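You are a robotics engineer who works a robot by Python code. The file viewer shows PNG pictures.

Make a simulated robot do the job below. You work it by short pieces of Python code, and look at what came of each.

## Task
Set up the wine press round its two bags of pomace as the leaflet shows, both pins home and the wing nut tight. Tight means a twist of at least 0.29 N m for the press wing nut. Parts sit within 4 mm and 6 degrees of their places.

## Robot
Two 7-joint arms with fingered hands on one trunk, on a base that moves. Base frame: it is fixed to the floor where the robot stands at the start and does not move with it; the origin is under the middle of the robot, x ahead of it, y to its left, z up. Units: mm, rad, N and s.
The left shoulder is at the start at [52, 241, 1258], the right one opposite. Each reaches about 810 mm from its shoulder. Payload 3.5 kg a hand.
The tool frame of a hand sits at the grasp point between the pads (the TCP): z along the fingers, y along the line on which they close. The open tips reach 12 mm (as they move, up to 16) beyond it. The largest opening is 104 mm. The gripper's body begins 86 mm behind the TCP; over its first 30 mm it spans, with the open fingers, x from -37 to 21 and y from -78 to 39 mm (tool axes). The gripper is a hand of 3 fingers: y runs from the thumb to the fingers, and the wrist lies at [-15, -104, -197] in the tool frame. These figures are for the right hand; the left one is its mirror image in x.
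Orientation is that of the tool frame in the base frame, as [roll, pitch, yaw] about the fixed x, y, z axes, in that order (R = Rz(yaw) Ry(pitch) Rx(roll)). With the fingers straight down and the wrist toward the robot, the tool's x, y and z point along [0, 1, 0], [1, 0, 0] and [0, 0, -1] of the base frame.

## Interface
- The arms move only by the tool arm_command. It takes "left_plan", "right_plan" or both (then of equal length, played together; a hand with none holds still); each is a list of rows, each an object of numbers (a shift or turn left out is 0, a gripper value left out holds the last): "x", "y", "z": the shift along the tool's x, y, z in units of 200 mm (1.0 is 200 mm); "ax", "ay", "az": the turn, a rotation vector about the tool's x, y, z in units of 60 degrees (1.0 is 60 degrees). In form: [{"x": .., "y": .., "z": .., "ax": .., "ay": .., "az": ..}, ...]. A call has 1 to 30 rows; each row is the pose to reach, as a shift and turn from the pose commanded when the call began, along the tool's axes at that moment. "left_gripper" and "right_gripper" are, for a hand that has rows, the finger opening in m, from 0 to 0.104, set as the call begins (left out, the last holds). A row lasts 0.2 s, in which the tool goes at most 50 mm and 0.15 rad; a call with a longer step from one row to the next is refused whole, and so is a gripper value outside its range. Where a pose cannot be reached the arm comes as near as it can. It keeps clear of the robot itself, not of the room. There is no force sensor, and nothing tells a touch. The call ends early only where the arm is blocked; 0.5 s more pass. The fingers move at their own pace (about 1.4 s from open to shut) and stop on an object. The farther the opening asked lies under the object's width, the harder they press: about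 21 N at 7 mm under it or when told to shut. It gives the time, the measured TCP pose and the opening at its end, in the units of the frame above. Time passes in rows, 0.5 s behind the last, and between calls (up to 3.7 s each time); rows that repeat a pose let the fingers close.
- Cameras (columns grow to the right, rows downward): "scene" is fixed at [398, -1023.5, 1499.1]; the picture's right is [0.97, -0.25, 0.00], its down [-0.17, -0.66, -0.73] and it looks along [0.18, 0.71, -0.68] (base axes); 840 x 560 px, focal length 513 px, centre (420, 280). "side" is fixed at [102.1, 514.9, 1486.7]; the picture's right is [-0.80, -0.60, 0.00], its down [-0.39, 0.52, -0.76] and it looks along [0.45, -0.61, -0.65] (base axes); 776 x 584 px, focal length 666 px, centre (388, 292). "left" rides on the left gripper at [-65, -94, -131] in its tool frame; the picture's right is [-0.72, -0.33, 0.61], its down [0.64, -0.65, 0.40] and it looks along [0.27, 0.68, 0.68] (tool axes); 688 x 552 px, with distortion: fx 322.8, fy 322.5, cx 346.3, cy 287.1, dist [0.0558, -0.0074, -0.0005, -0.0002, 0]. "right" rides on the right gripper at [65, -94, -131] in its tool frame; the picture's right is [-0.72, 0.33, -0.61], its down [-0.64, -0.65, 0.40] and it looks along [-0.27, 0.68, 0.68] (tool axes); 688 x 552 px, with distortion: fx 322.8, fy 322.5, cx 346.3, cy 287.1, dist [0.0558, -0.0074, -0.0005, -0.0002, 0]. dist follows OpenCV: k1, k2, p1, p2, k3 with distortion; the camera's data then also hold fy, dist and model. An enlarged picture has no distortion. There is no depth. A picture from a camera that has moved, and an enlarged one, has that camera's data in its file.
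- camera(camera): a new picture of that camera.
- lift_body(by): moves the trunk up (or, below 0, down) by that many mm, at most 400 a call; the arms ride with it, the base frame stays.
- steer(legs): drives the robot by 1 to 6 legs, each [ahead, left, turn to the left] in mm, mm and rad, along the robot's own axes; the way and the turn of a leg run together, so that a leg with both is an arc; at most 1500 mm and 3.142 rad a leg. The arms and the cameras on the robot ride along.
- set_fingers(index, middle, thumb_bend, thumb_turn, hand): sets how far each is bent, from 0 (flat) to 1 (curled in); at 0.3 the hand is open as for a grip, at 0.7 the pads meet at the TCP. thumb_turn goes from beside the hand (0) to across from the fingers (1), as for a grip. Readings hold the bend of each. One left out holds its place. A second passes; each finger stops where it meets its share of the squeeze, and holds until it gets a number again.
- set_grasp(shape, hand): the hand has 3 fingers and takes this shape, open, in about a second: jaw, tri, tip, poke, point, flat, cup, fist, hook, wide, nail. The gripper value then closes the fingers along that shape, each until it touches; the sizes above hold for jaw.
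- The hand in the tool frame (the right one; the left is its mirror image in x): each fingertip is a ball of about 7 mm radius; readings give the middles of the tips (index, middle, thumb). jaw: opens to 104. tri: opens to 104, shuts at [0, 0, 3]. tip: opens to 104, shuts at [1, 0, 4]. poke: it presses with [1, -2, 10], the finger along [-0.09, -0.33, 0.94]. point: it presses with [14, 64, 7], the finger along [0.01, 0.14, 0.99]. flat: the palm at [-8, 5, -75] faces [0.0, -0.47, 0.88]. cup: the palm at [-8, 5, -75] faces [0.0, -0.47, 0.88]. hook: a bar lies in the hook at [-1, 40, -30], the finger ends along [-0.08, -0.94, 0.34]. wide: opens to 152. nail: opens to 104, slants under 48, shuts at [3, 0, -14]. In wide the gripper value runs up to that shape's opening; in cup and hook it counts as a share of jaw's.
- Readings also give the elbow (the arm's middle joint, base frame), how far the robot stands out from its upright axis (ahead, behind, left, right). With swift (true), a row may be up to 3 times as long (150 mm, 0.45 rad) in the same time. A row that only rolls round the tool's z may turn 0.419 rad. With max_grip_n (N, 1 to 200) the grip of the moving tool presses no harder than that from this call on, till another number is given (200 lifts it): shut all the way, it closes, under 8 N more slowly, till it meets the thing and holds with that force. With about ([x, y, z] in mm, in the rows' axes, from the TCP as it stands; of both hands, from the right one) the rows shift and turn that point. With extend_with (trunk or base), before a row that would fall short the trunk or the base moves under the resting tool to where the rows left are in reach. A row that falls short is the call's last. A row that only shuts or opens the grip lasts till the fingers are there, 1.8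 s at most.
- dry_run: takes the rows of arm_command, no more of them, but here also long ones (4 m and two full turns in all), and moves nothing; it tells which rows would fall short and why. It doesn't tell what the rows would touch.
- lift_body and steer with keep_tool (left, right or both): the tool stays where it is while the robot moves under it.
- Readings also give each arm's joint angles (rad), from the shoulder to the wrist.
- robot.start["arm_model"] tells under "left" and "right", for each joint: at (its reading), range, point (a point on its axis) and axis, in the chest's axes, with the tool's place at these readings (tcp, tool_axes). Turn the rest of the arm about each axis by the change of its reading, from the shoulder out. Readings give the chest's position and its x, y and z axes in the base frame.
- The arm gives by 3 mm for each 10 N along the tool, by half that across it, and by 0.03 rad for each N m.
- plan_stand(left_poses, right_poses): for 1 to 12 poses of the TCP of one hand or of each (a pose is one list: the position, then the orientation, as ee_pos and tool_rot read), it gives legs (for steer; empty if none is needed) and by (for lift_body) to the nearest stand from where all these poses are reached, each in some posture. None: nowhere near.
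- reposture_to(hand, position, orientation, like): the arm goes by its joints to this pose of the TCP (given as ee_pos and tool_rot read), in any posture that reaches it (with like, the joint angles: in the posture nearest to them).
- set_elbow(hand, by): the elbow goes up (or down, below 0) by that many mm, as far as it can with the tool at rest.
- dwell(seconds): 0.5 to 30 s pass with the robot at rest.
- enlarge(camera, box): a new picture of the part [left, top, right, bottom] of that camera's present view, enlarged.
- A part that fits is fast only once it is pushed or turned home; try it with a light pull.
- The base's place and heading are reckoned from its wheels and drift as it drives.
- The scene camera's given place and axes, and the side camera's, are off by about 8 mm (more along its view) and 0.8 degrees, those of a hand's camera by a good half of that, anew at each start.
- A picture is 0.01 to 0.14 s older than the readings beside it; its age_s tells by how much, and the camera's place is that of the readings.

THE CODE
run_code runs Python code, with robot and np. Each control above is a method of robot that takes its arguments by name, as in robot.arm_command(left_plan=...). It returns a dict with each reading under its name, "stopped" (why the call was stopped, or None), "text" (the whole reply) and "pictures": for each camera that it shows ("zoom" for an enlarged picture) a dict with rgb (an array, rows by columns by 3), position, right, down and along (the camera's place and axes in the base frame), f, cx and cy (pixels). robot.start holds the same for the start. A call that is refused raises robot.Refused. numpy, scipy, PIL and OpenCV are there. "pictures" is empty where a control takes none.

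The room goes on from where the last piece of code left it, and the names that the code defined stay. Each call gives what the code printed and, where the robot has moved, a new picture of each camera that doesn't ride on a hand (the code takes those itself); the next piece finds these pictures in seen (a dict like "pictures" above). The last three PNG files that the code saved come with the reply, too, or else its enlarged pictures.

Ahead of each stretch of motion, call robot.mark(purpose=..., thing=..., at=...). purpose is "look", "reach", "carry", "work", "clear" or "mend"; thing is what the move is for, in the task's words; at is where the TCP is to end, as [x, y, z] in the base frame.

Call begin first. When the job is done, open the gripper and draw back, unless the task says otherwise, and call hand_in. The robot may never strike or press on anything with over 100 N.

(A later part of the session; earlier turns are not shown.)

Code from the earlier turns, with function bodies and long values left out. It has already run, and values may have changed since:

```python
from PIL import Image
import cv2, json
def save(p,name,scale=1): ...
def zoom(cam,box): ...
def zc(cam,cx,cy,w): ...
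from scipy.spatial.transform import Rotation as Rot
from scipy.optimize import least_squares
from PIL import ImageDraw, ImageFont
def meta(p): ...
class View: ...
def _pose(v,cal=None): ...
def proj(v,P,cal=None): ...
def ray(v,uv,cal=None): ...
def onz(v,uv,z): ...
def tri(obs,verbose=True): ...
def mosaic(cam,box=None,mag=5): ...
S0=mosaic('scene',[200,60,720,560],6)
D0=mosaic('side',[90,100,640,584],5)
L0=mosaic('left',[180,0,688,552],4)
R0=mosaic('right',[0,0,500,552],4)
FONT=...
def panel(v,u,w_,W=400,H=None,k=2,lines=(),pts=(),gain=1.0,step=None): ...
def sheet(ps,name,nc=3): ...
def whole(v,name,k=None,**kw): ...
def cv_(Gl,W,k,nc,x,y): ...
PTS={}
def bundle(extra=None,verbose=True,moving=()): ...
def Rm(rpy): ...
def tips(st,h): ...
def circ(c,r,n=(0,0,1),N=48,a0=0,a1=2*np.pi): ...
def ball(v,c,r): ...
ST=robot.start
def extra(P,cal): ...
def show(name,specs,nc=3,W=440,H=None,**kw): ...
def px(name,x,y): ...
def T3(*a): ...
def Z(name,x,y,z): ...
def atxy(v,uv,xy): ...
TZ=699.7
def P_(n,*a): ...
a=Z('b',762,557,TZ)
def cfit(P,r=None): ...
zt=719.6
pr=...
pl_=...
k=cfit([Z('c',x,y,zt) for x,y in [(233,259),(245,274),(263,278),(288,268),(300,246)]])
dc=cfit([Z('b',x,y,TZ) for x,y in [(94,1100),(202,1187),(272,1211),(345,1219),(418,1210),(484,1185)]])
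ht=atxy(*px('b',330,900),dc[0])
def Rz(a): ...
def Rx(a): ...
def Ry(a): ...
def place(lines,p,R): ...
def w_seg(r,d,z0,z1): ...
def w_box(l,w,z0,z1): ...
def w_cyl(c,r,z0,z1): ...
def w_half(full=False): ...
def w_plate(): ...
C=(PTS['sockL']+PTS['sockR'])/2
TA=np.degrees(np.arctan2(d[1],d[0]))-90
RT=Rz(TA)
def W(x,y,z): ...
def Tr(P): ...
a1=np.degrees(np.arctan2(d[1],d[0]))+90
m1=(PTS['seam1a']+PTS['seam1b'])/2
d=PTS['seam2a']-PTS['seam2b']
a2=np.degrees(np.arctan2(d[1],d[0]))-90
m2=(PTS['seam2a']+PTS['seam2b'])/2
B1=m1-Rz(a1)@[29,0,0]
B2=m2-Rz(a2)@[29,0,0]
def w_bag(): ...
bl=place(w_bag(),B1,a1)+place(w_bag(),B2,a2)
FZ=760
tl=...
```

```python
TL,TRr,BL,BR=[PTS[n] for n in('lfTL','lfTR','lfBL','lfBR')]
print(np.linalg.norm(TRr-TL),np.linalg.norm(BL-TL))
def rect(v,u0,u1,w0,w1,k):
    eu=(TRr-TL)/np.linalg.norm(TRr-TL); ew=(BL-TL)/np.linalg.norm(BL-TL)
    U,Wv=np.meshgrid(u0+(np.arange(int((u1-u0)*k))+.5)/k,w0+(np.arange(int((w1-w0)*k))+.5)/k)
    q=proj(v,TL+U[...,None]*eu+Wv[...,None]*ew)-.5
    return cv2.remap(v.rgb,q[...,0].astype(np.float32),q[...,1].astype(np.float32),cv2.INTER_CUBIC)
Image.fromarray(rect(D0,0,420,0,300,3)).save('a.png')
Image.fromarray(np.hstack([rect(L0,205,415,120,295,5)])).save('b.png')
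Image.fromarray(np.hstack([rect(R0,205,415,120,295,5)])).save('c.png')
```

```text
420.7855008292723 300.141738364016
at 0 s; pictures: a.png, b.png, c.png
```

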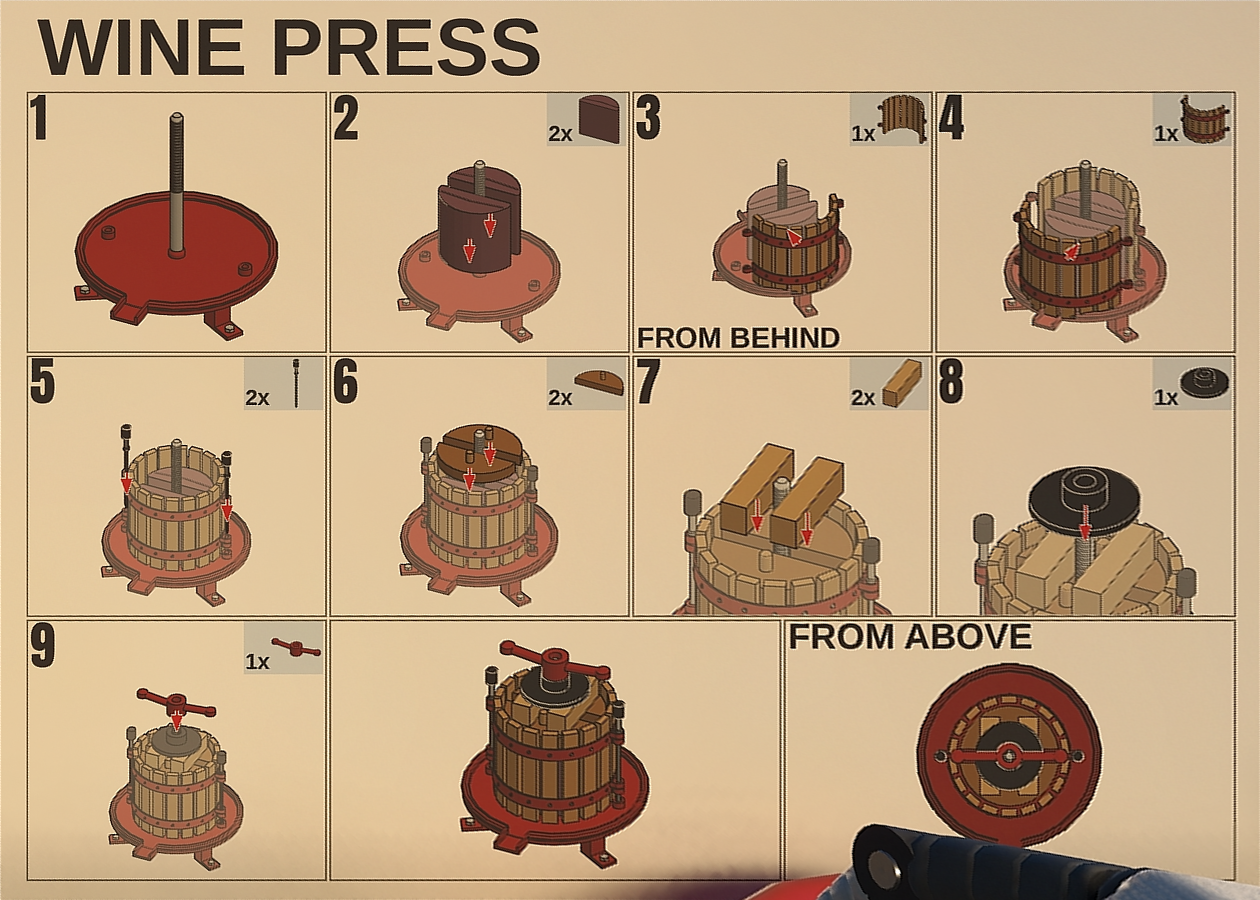

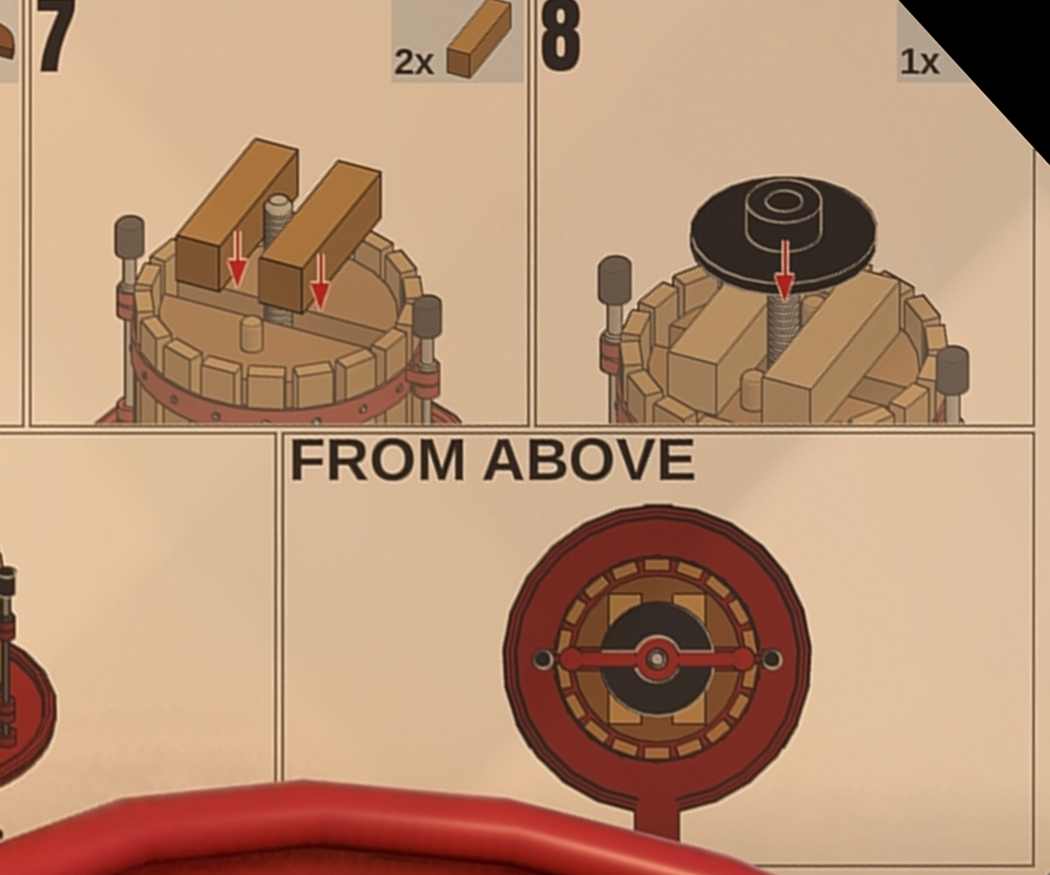

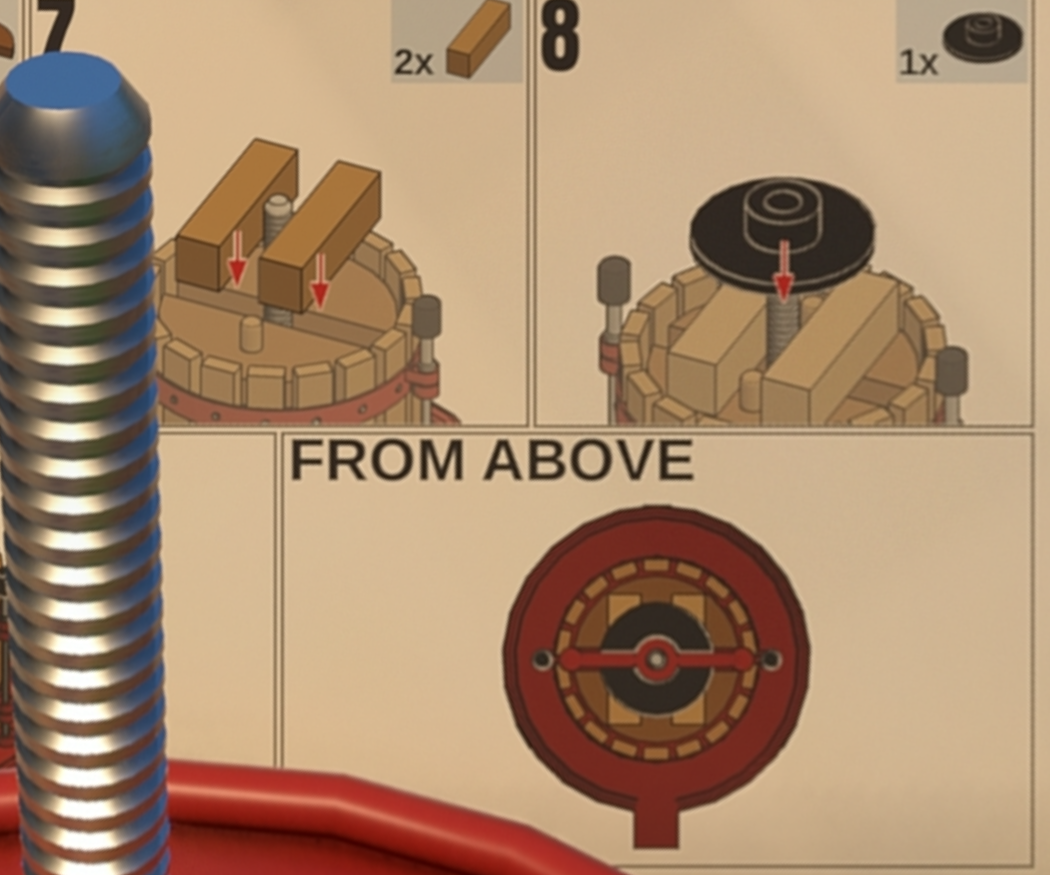

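```python
Z2=zc('left',362,105,115); V2=View('left',Z2)
I2=rect(V2,125,195,48,118,14)
Image.fromarray(I2).save('a.png')
Z5=zc('left',366,205,115); V5=View('left',Z5)
I5=rect(V5,25,95,135,205,14); Image.fromarray(I5).save('b.png')
Z4=zc('side',294,175,110); V4=View('side',Z4)
I4=rect(V4,327,397,48,118,14); Image.fromarray(I4).save('c.png')
```

```text
at 0 s; pictures: a.png, b.png, c.png
```

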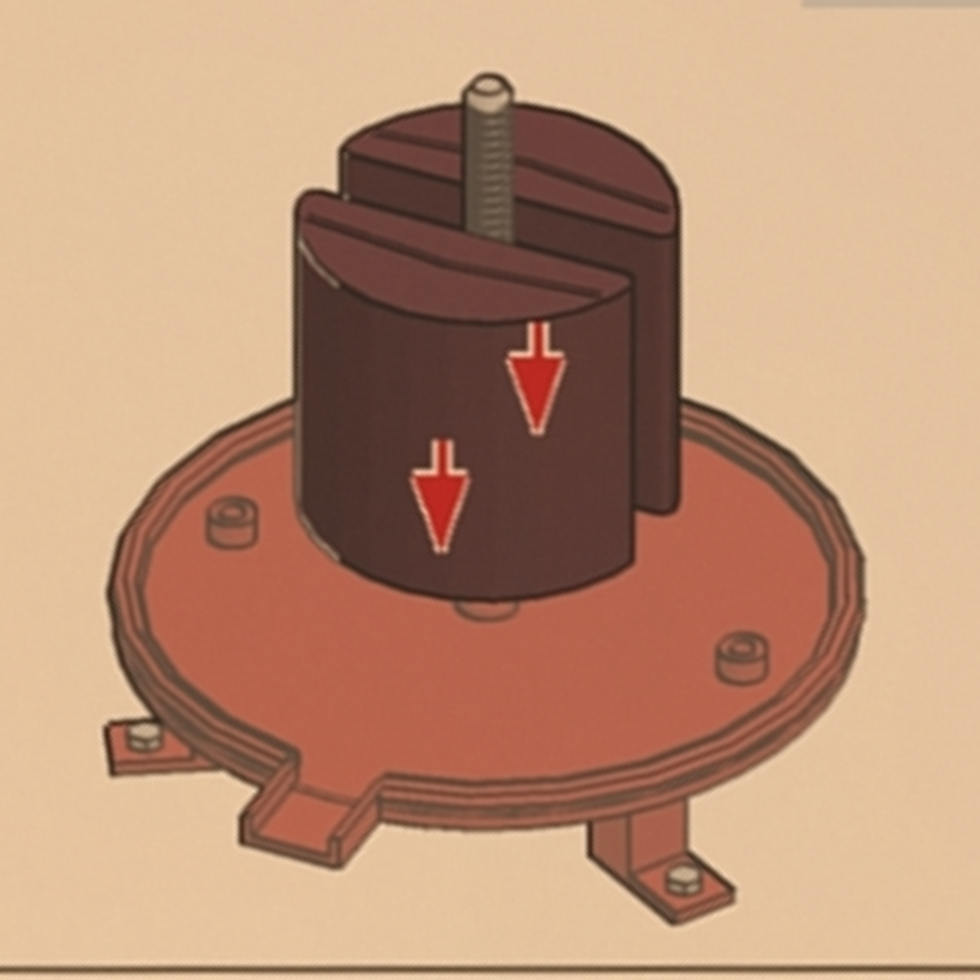

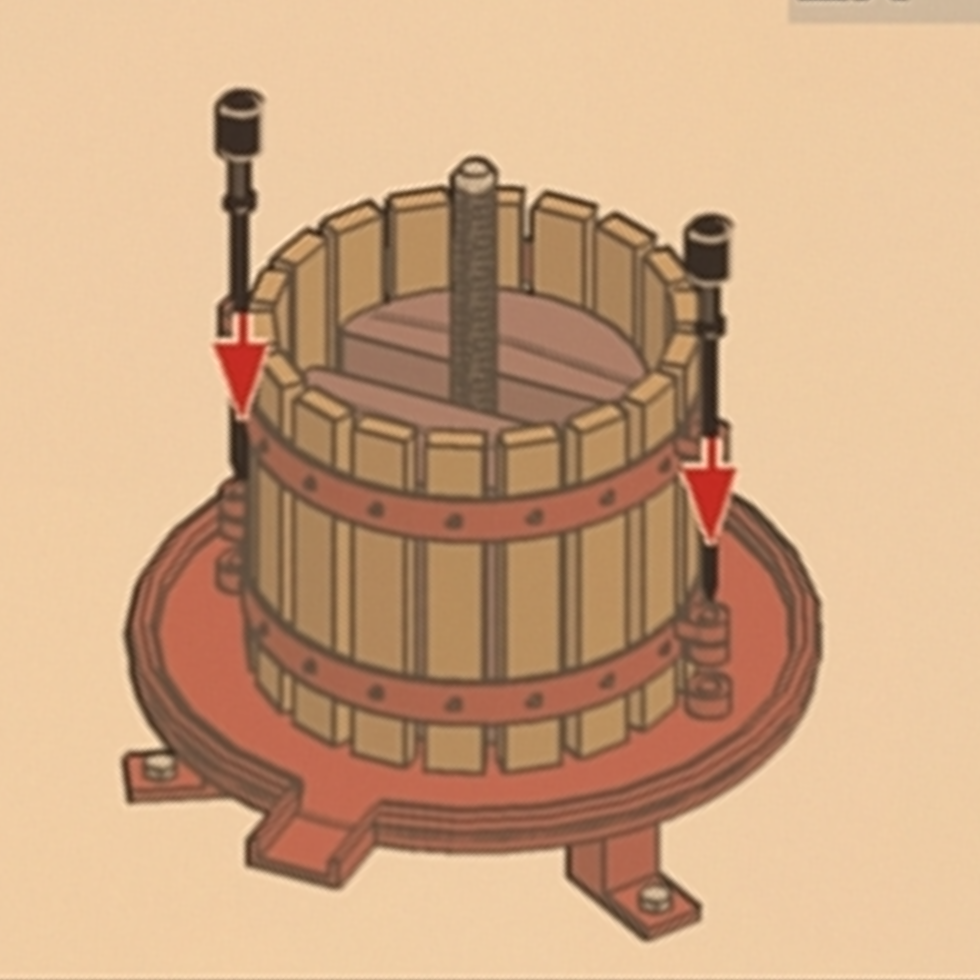

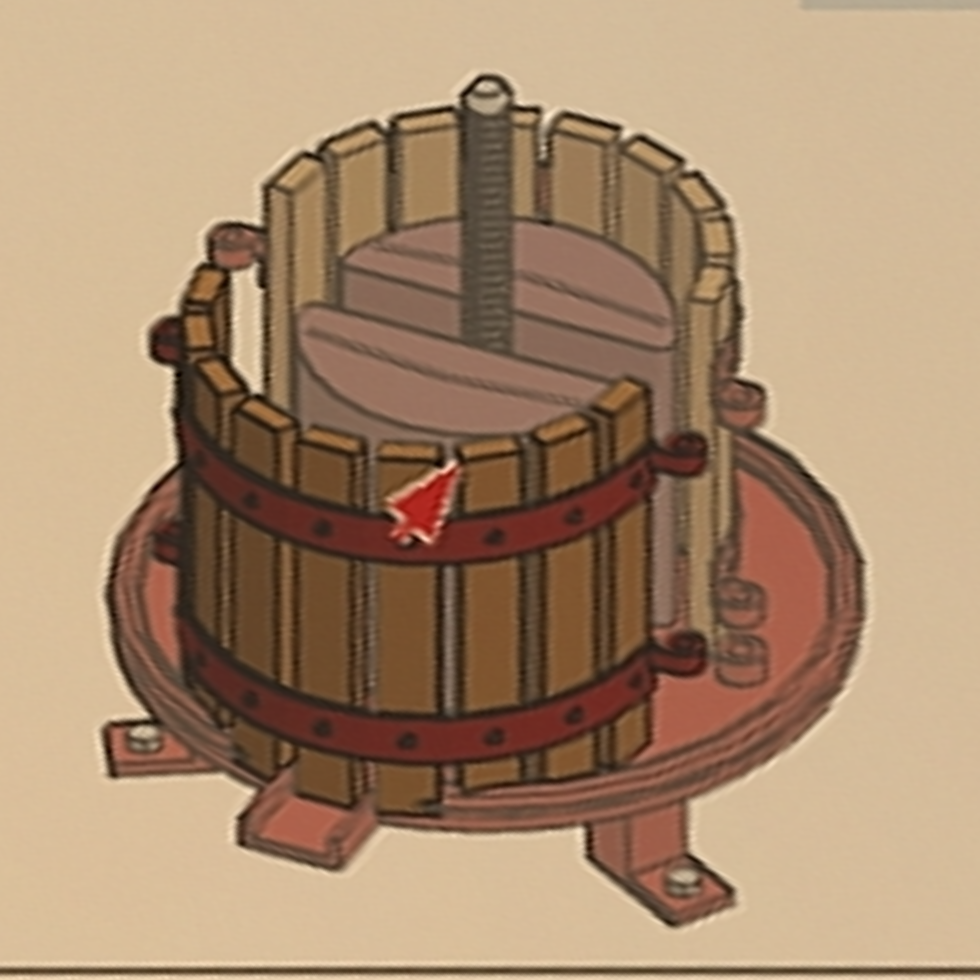

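```python
SR=mosaic('scene',[140,50,350,240],5); DR=mosaic('side',[510,10,730,200],5); SL=mosaic('scene',[170,0,330,130],6)
def pose(st,h): return np.array(st[h+'_ee_pos'],float),Rm(st[h+'_tool_rot'])
pR,RR=pose(ST,'right'); pL,RL=pose(ST,'left')
def grid(p,R,x=0):
    L=[]
    for y in range(-120,81,20): L.append((p+np.array([[x,y,20],[x,y,-200]])@R.T,(0,255,0) if y==0 else (0,110,0)))
    for z in range(-200,21,20): L.append((p+np.array([[x,-120,z],[x,80,z]])@R.T,(0,255,0) if z%100==0 else (0,110,0)))
    return L
def ortho_plane(v,p,R,x,k=4,ylim=(-180,90),zlim=(-260,30)):
    Y,Zz=np.meshgrid(ylim[0]+(np.arange(int((ylim[1]-ylim[0])*k))+.5)/k,zlim[0]+(np.arange(int((zlim[1]-zlim[0])*k))+.5)/k)
    q=proj(v,p+np.stack([np.full_like(Y,x),Y,Zz],-1)@R.T)-.5
    im=cv2.remap(v.rgb,q[...,0].astype(np.float32),q[...,1].astype(np.float32),cv2.INTER_CUBIC)
    im=(255*(im/255.)**(1/1.4)).astype(np.uint8)
    I=Image.fromarray(im); d=ImageDraw.Draw(I,'RGBA')
    for y in range(ylim[0],ylim[1],20): d.line([(y-ylim[0])*k,0,(y-ylim[0])*k,I.height],fill=(0,255,0,70)); d.text(((y-ylim[0])*k,2),str(y),fill=(255,255,0),font=FONT)
    for z in range(zlim[0],zlim[1],20): d.line([0,(z-zlim[0])*k,I.width,(z-zlim[0])*k],fill=(0,255,0,70)); d.text((2,(z-zlim[0])*k),str(z),fill=(255,255,0),font=FONT)
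    return I
ortho_plane(SR,pR,RR,-11).save('a.png'); ortho_plane(DR,pR,RR,6).save('b.png')
show('c',[(SR,pR+RR@[0,-40,-90],2.2),(DR,pR+RR@[0,-40,-90],2.2),(SL,pL+RL@[0,-40,-90],2.2),(D0,pL+RL@[0,-40,-90],2.2)],nc=2,W=650,H=650,gain=1.4,pts=[pR+RR@[65,-94,-131],pL+RL@[-65,-94,-131],pR+RR@[-15,-104,-197],pL+RL@[15,-104,-197],pR,pL])
```

```text
at 0 s; pictures: a.png, b.png, c.png
```

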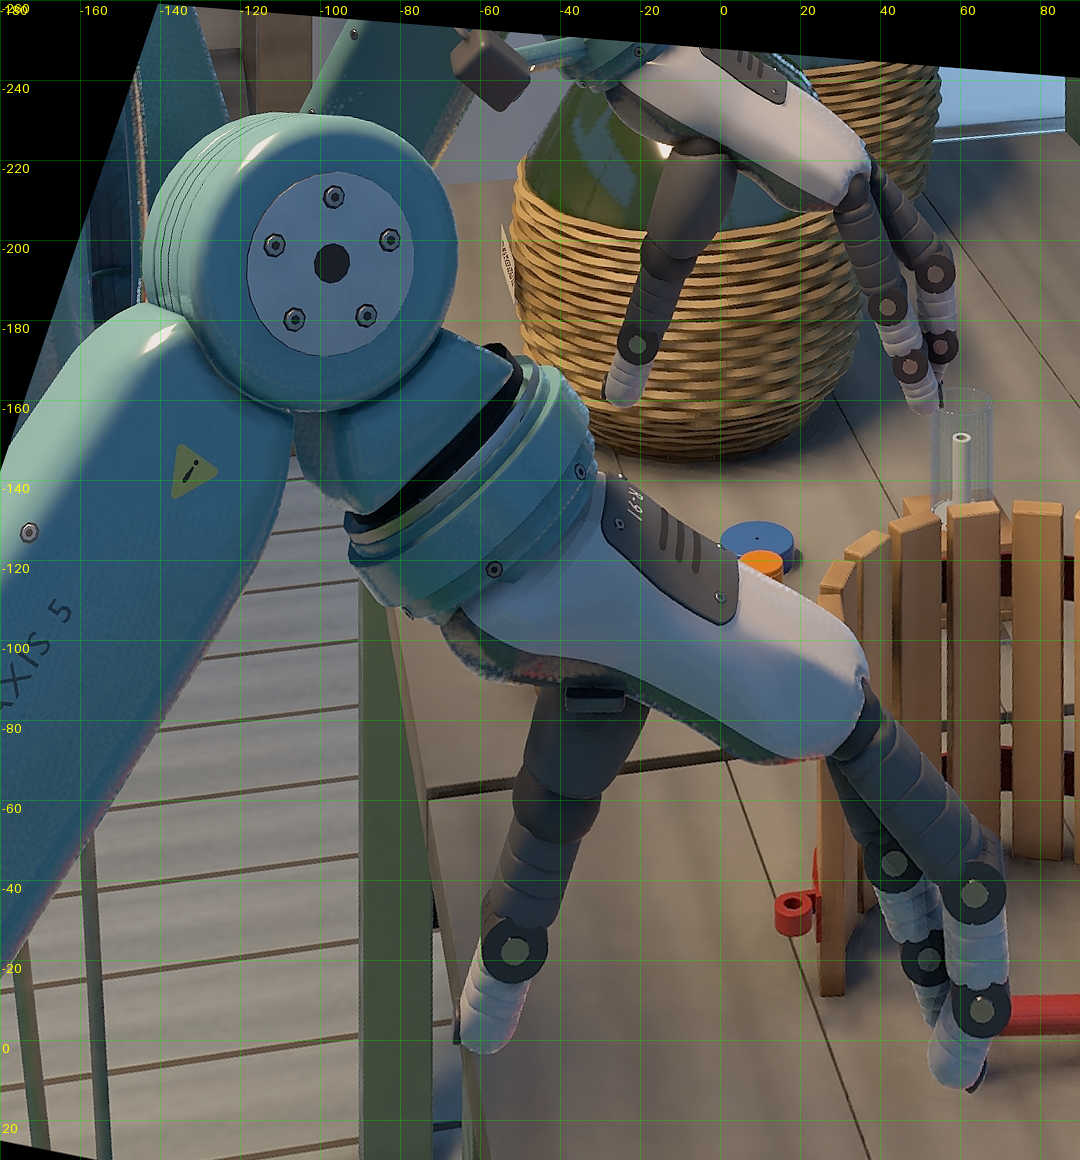

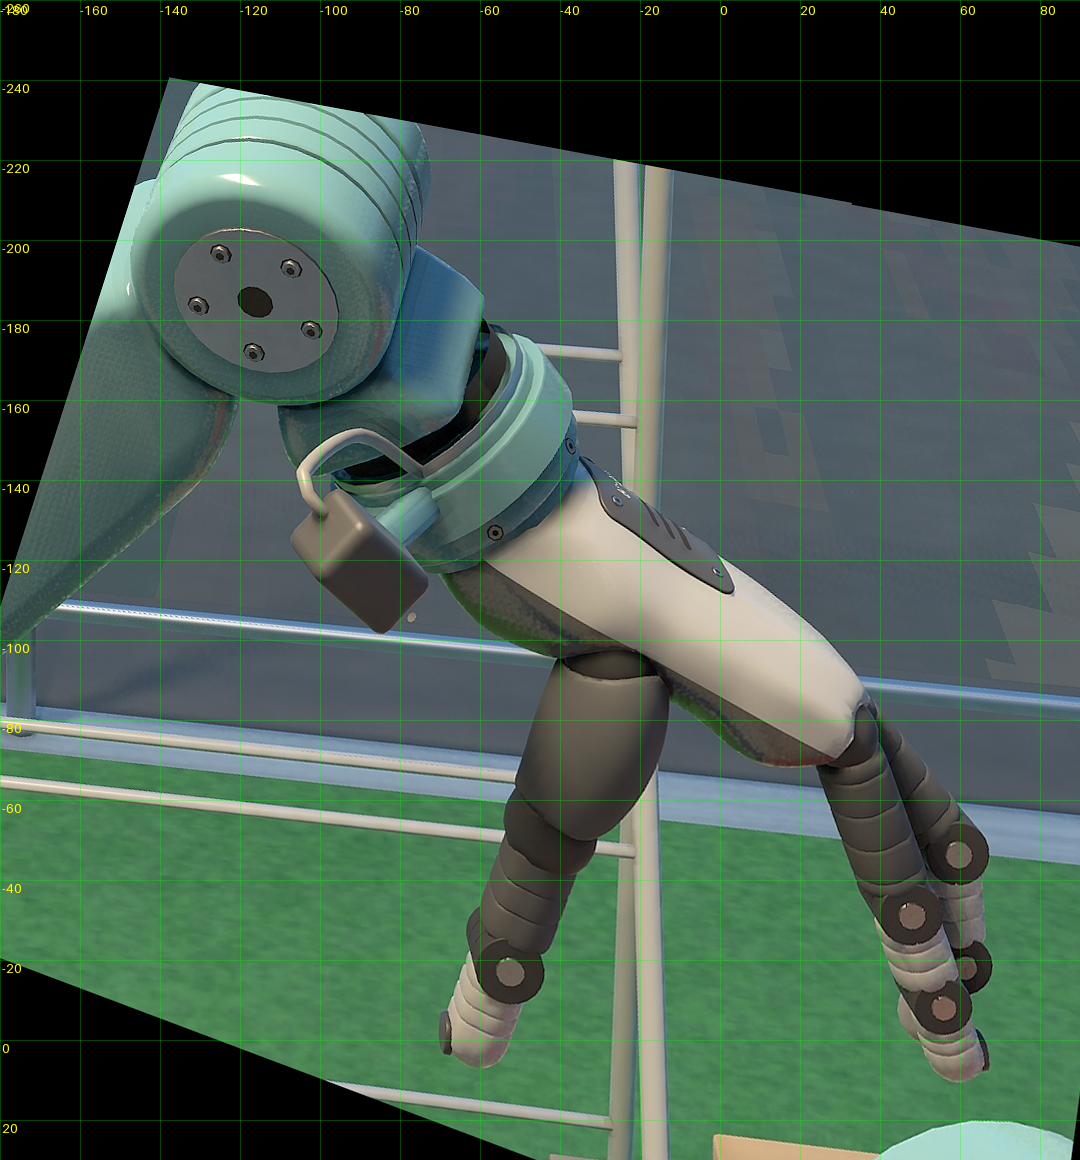

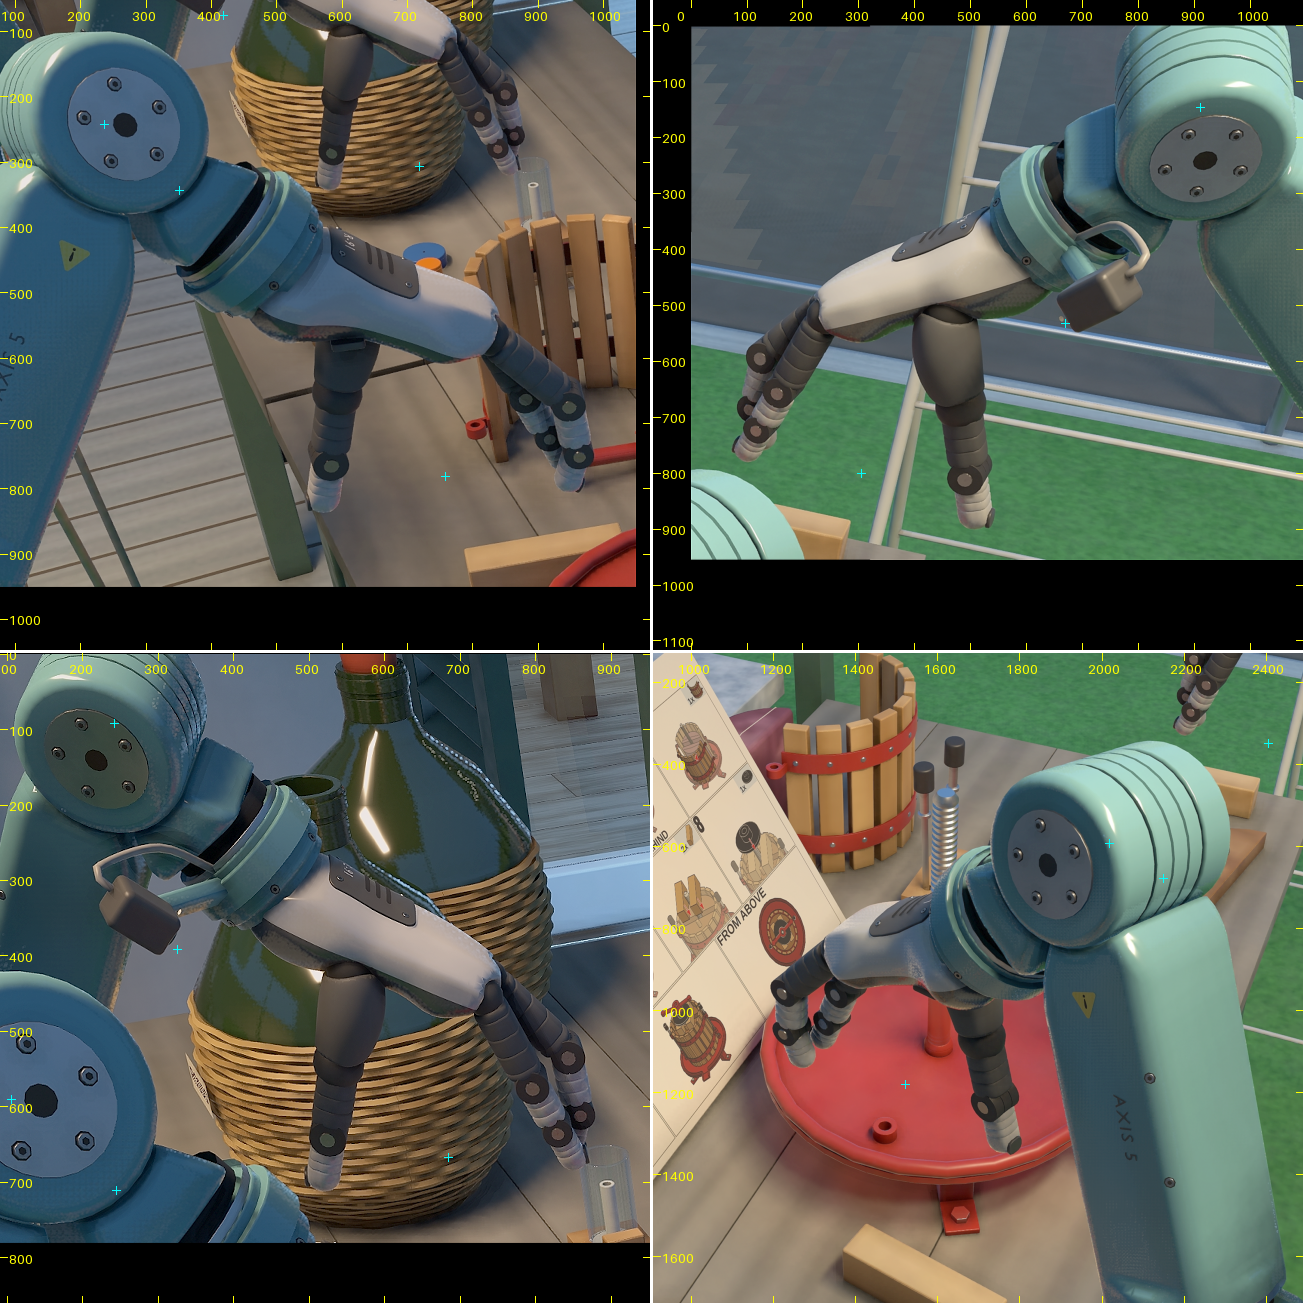

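```python
RD=np.array([[0,1,0],[1,0,0],[0,0,-1.]])
def TR(yaw,pitch=0,roll=0):
    """yaw: heading of tool y (thumb->fingers). pitch>0: fingers point forward (wrist back and down). roll>0: wrist leans to the right of heading."""
    return Rz(yaw)@Rx(roll)@Ry(-pitch)@RD
def rpy(R): return Rot.from_matrix(R).as_euler('xyz')
def P6(p,R): return [float(x) for x in list(p)+list(rpy(R))]
print(TR(0,20,0)[:,2],TR(0,0,20)[:,2])
g_bag2=B2+Rz(a2)@[41,-20,105]
g_B=np.array([878.05,-421.2,TZ])+Rz(192.9)@[85.5,0,140]
for nm,poses in [('bag2',[P6(g_bag2,TR(TA,0,20))]),('B',[P6(g_B,TR(TA))]),('bag2+tray',[P6(g_bag2,TR(TA,0,20)),P6(W(41,-20,865),TR(TA,0,20)),P6(W(41,-20,1010),TR(TA,0,20))]),
   ('tray',[P6(W(41,-20,865),TR(TA,0,20)),P6(W(85,0,900),TR(TA))])]:
    r=robot.plan_stand(right_poses=poses); print(nm,r['text'])
def rows_for(p0,R0_,poses):
    out=[]
    for p,R in poses:
        d=R0_.T@(np.array(p)-p0)/200; a=Rot.from_matrix(R0_.T@R).as_rotvec()/(np.pi/3)
        out.append(dict(x=float(d[0]),y=float(d[1]),z=float(d[2]),ax=float(a[0]),ay=float(a[1]),az=float(a[2])))
    return out
r=robot.dry_run(right_plan=rows_for(pR,RR,[(g_bag2,TR(TA,0,20))])); print(r)
r=robot.dry_run(right_plan=rows_for(pR,RR,[(W(41,-20,865),TR(TA,0,20))])); print(r)
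```

```text
[ 0.34  0.   -0.94] [ 0.    0.34 -0.94]
bag2 legs: [[225.0, -300.0, 0.0], [0.0, 0.0, 0.262]]
by: -200.0
B legs: [[150.0, -75.0, 0.0]]
by: -200.0
bag2+tray legs: [[225.0, -300.0, 0.0], [0.0, 0.0, 0.262]]
by: -200.0
tray legs: []
by: -100.0
{'stopped': None, 'text': 'right hand would fall short: row 1 (row 1: the arm is stretched; short by 268.0 mm and 0.192 rad; no clear posture reaches the last pose from here; it does with the base 200.0 mm ahead and 0.0 to the left and the trunk moved by -300.0; with extend_with the robot looks for a place from which the rows are in reach)\nright fingertips at the last pose, as now bent (base frame): [[985.0, -347.0, 804.0], [990.0, -362.0, 797.0], [873.0, -379.0, 803.0]]', 'right hand would fall short': 'row 1 (row 1: the arm is stretched; short by 268.0 mm and 0.192 rad; no clear posture reaches the last pose from here; it does with the base 200.0 mm ahead and 0.0 to the left and the trunk moved by -300.0; with extend_with the robot looks for a place from which the rows are in reach)', 'right fingertips at the last pose, as now bent (base frame)': [[985.0, -347.0, 804.0], [990.0, -362.0, 797.0], [873.0, -379.0, 803.0]], 'pictures': {}}
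{'stopped': None, 'text': 'every row is in reach\nright fingertips at the last pose, as now bent (base frame): [[647.0, -142.0, 864.0], [652.0, -157.0, 857.0], [534.0, -174.0, 863.0]]', 'every row is in reach': '', 'right fingertips at the last pose, as now bent (base frame)': [[647.0, -142.0, 864.0], [652.0, -157.0, 857.0], [534.0, -174.0, 863.0]], 'pictures': {}}
at 0 s; pictures: scene, side
```

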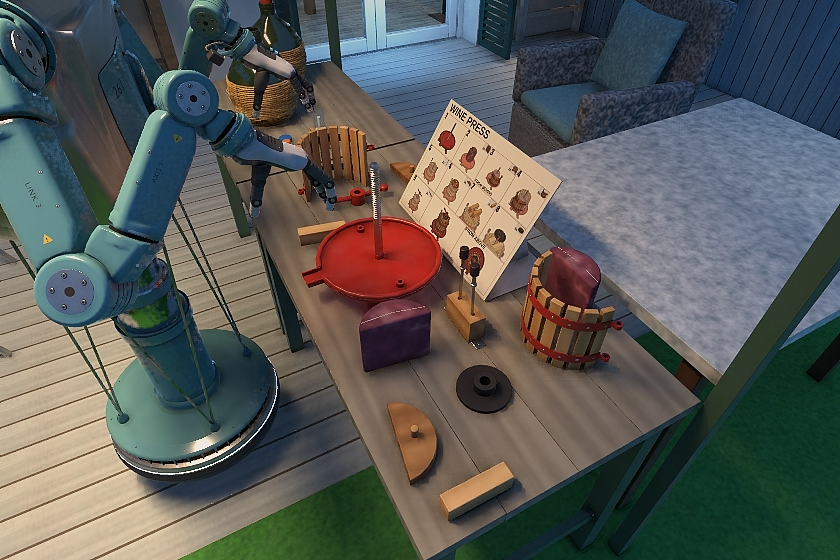

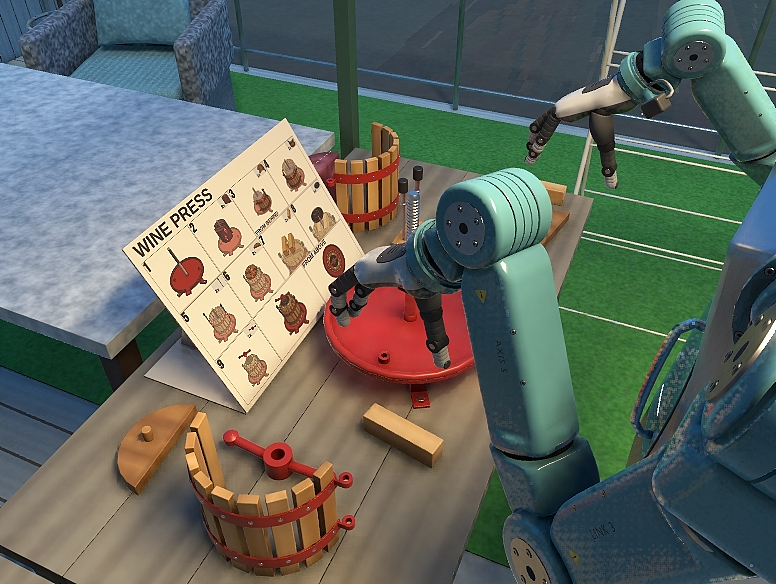

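```python
SB=View('scene',zoom('scene',[0,0,560,560]))
print(SB.rgb.shape)
bx=np.array([0.6,5.1,0])
L=[circ(bx+[0,0,z],r) for z,r in [(0,240),(150,240),(400,100),(600,100),(700,100),(800,100),(900,130),(1000,130),(1100,130),(1258,130)]]
L.append(np.array([bx,bx+[0,0,1400]]))
L.append((np.array([W(-199,-580,700),W(-199,900,700)]),(255,0,0)))
whole(SB,'a.png',2,lines=L,gain=1.4)
for n in ('tabN','tabR','lfTL','lfTR','lfBL','lfBR','nut','candle'): print(n,Tr(PTS[n]))
print('base',Tr(bx),'bag2',Tr(g_bag2))
DB=View('side',zoom('side',[380,0,776,584])); whole(DB,'b.png',1.8,lines=L,gain=1.4)
```

```text
(560, 840, 3)
tabN [-199.28 -580.46  699.69]
tabR [ 380.13 -580.59  699.69]
lfTL [314.81 238.59 965.76]
lfTR [ 314.85 -182.19  965.79]
lfBL [164.87 238.4  705.75]
lfBR [ 164.91 -182.33  705.69]
nut [ 71.64 299.71 732.09]
candle [ 99.23 659.26 786.57]
base [-498.79  273.7     0.  ] bag2 [ 325.37 -294.86  804.7 ]
at 0 s; pictures: a.png, b.png
```

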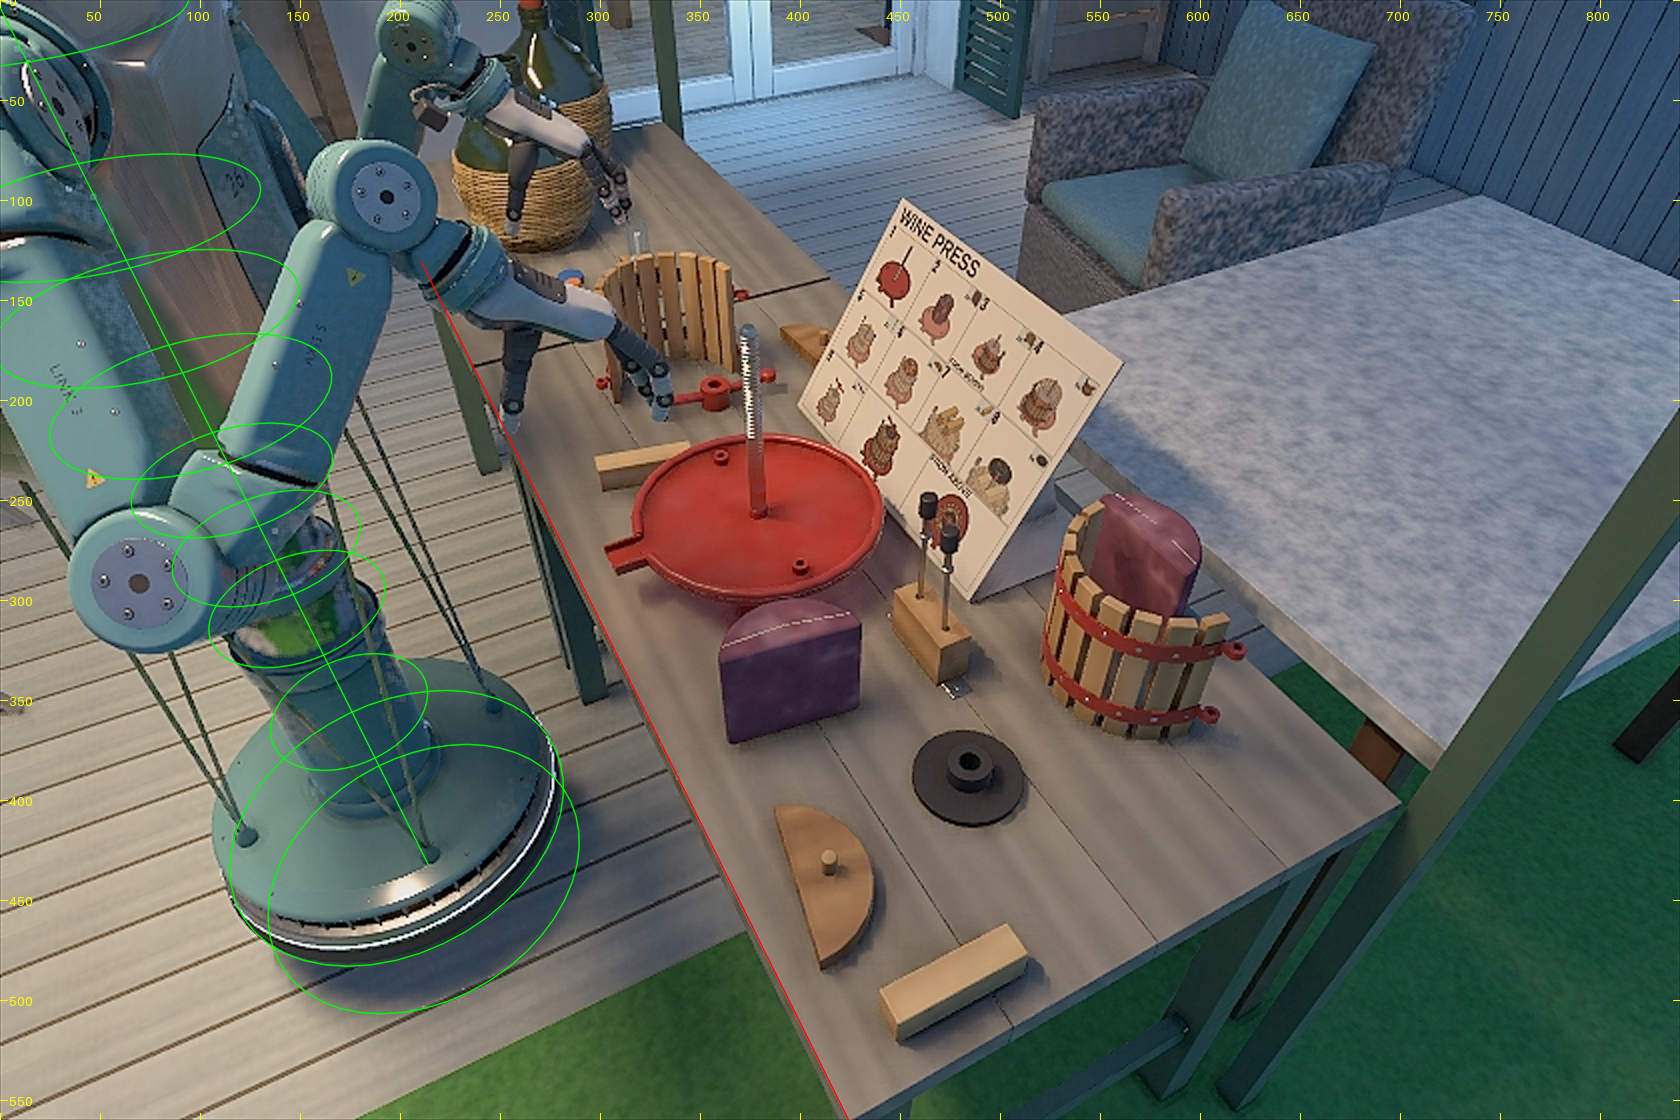

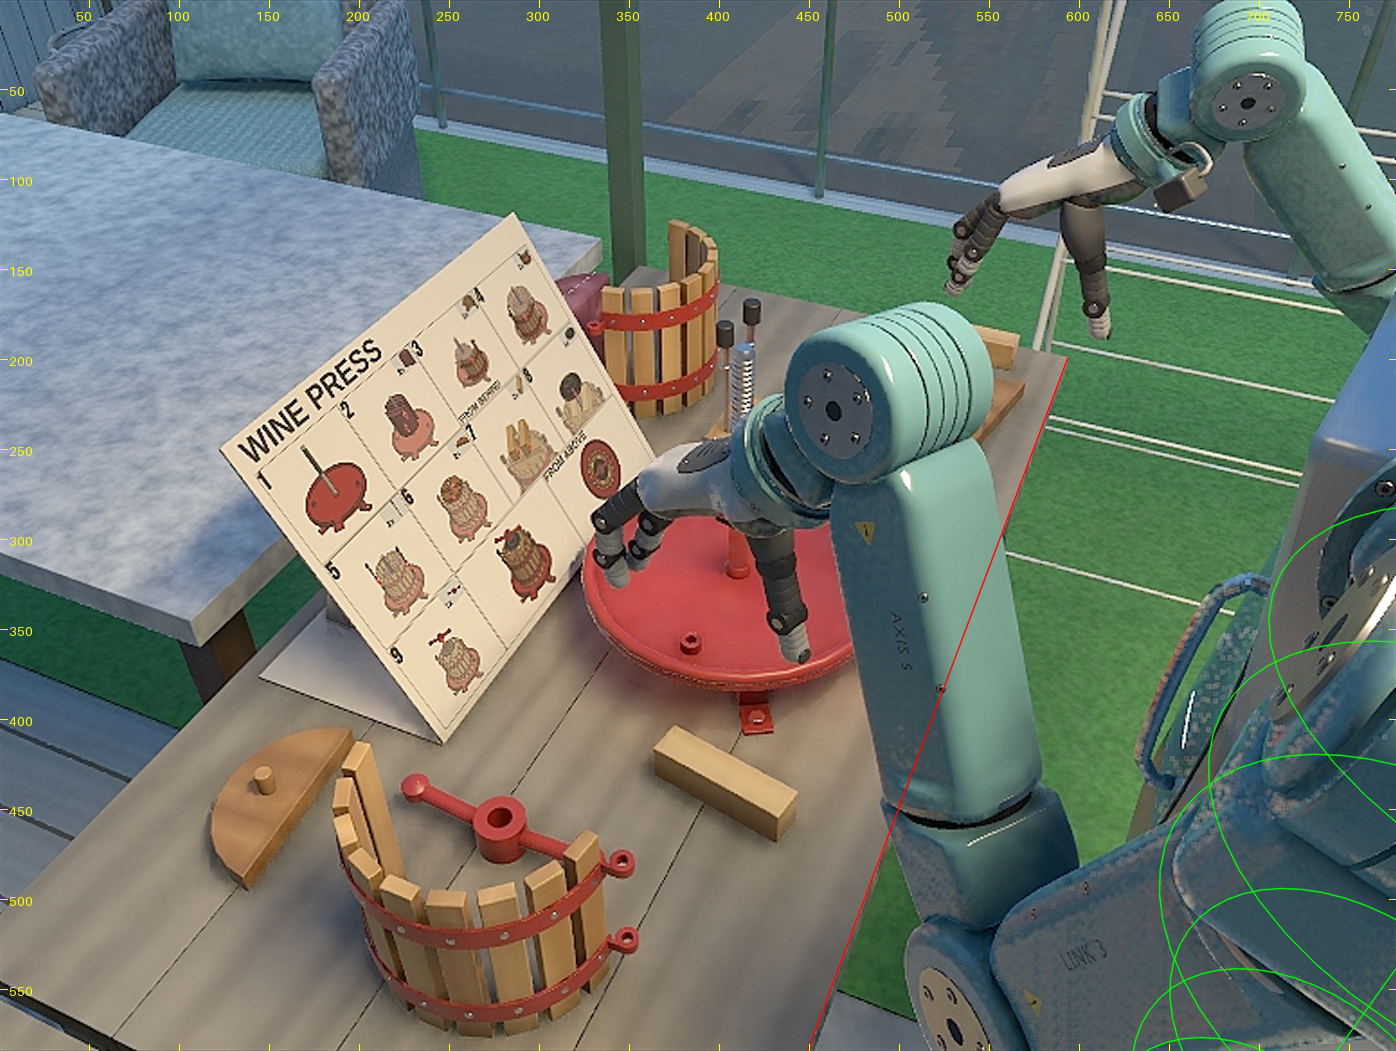

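```python
AM=robot.start['arm_model']
class Arm:
    def __init__(s,h):
        m=AM[h]; s.h=h; s.at=np.array(m['at']); s.lim=np.array(m['range']); s.pt=np.array(m['point']); s.ax=np.array(m['axis']); s.ax/=np.linalg.norm(s.ax,axis=1)[:,None]
        s.tcp=np.array(m['tcp']); s.R=np.array(m['tool_axes']).T
        s.K=[np.array([[0,-a[2],a[1]],[a[2],0,-a[0]],[-a[1],a[0],0]]) for a in s.ax]; s.K2=[k@k for k in s.K]
    def fk(s,q):
        R=np.eye(3); t=np.zeros(3); P=[];A=[]
        for i in range(7):
            P.append(R@s.pt[i]+t); A.append(R@s.ax[i])
            d=q[i]-s.at[i]; Ri=np.eye(3)+np.sin(d)*s.K[i]+(1-np.cos(d))*s.K2[i]
            t=t+R@(s.pt[i]-Ri@s.pt[i]); R=R@Ri
        return R@s.tcp+t,R@s.R,np.array(P),np.array(A)
    def ik(s,p,R,q0,it=60,bias=None,kb=0.0):
        q=np.array(q0,float)
        for _ in range(it):
            pp,Rr,P,A=s.fk(q)
            e=np.r_[(p-pp)/300,Rot.from_matrix(R@Rr.T).as_rotvec()]
            if np.linalg.norm(e)<2e-4 and bias is None: break
            J=np.vstack([np.cross(A,pp-P).T/300,A.T])
            n=np.linalg.norm(e); e=e*min(1,0.3/max(n,1e-9))
            free=np.ones(7,bool)
            for k in range(3):
                Jf=J*free; Ji=Jf.T@np.linalg.inv(Jf@Jf.T+1e-3*np.eye(6)); dq=Ji@e
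                if bias is not None: dq+=(np.eye(7)-Ji@Jf)@((bias-q)*kb*free)
                bad=((q+dq<s.lim[:,0])|(q+dq>s.lim[:,1]))&free&((np.abs(q-s.lim[:,0])<1e-6)|(np.abs(q-s.lim[:,1])<1e-6))
                if not bad.any(): break
                free&=~bad
            q=np.clip(q+dq,s.lim[:,0],s.lim[:,1])
        pp,Rr,P,A=s.fk(q)
        return q,np.linalg.norm(p-pp)+300*Rot.from_matrix(R@Rr.T).magnitude()
ARM={h:Arm(h) for h in('left','right')}
def chest(st): return np.array(st['chest position'],float),np.array(st['chest axes'],float).T
cp,cR=chest(ST)
for h in ARM:
    p,R,P,A=ARM[h].fk(ST[h+'_joint angles']); print(cp+cR@p,ST[h+'_ee_pos'],cp+cR@P[3],ST[h+'_elbow'],np.linalg.norm(P[3]-P[1]),np.linalg.norm(P[5]-P[3]))
    print(max(np.linalg.norm(ARM[h].fk([0,0,0,a,0,0,0])[2][5]-P[1]) for a in np.linspace(.035,1,30)))
print('leg',Tr(onz(SB,(297,351),0)),Tr(onz(SB,(243,235),0)),Tr(onz(View('scene',robot.start['pictures']['scene']),(583,548),0)))
def stand_chest(xt,yt,hd,lift):
    b=W(xt,yt,0); R=Rz(TA+hd); return b+R@[32.5,-4,1258.6+lift],R@cR
def wrist(h,p,R): return p+R@[-15 if h=='right' else 15,-104,-197]
def shoulder(h,ch): return ch[0]+ch[1]@[20,-240.5 if h=='right' else 240.5,0]
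KL=np.array([724.6,239.3,0]); KR=np.array([517.2,-574.0,0])
HA=np.array([507.0,204.56,TZ]); HB=np.array([878.05,-421.2,TZ]); aA=102.13; aB=192.9
tasks=[('bag2','right',g_bag2,TR(TA,0,20)),('bag2 p10','right',g_bag2,TR(TA,10,20)),('B','right',HB+Rz(aB)@[85.5,0,148],TR(TA)),('A','left',HA+Rz(aA)@[85.5,0,148],TR(aA)),
('plL 90','left',KL+[0,0,733],TR(17+90)),('plL 60','left',KL+[0,0,733],TR(17+60)),('plL 45','left',KL+[0,0,733],TR(17+45)),('Bfin','right',W(-110,0,908),TR(TA)),('blkR','right',np.array([586,-691,727]),TR(TA))]
for stand in [(-390,-20,0,-150),(-390,-20,10,-150),(-390,-20,0,-200),(-400,0,20,-150),(-420,0,25,-150),(-420,60,-20,-150)]:
    ch=stand_chest(*stand); print(stand,{n:int(np.linalg.norm(wrist(h,p,R)-shoulder(h,ch))) for n,h,p,R in tasks})
```

```text
[ 398.32  102.58 1000.5 ] [397.7, 101.2, 1002.1] [146.72 194.69 972.57] [144.7, 194.7, 972.4] 302.93264905718075 279.79803437366456
582.728474852376
[ 385.35 -294.16 1020.11] [384.1, -295.6, 1020.7] [ 112.73 -428.42 1027.59] [113.8, -429.3, 1027.9] 302.9901965844325 279.8425463667621
582.8282820440216
leg [-155.33  474.26    0.  ] [-159.8  1263.22    0.  ] [ 322.86 -558.86    0.  ]
(-390, -20, 0, -150) {'bag2': 582, 'bag2 p10': 555, 'B': 424, 'A': 386, 'plL 90': 615, 'plL 60': 567, 'plL 45': 549, 'Bfin': 278, 'blkR': 371}
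(-390, -20, 10, -150) {'bag2': 545, 'bag2 p10': 518, 'B': 387, 'A': 424, 'plL 90': 655, 'plL 60': 607, 'plL 45': 588, 'Bfin': 250, 'blkR': 366}
(-390, -20, 0, -200) {'bag2': 574, 'bag2 p10': 544, 'B': 419, 'A': 381, 'plL 90': 603, 'plL 60': 553, 'plL 45': 535, 'Bfin': 282, 'blkR': 349}
(-400, 0, 20, -150) {'bag2': 529, 'bag2 p10': 502, 'B': 372, 'A': 470, 'plL 90': 705, 'plL 60': 656, 'plL 45': 637, 'Bfin': 203, 'blkR': 392}
(-420, 0, 25, -150) {'bag2': 535, 'bag2 p10': 508, 'B': 379, 'A': 510, 'plL 90': 745, 'plL 60': 695, 'plL 45': 676, 'Bfin': 192, 'blkR': 403}
(-420, 60, -20, -150) {'bag2': 712, 'bag2 p10': 683, 'B': 555, 'A': 328, 'plL 90': 570, 'plL 60': 521, 'plL 45': 501, 'Bfin': 295, 'blkR': 486}
at 0 s; pictures: none, as the robot has not moved
```

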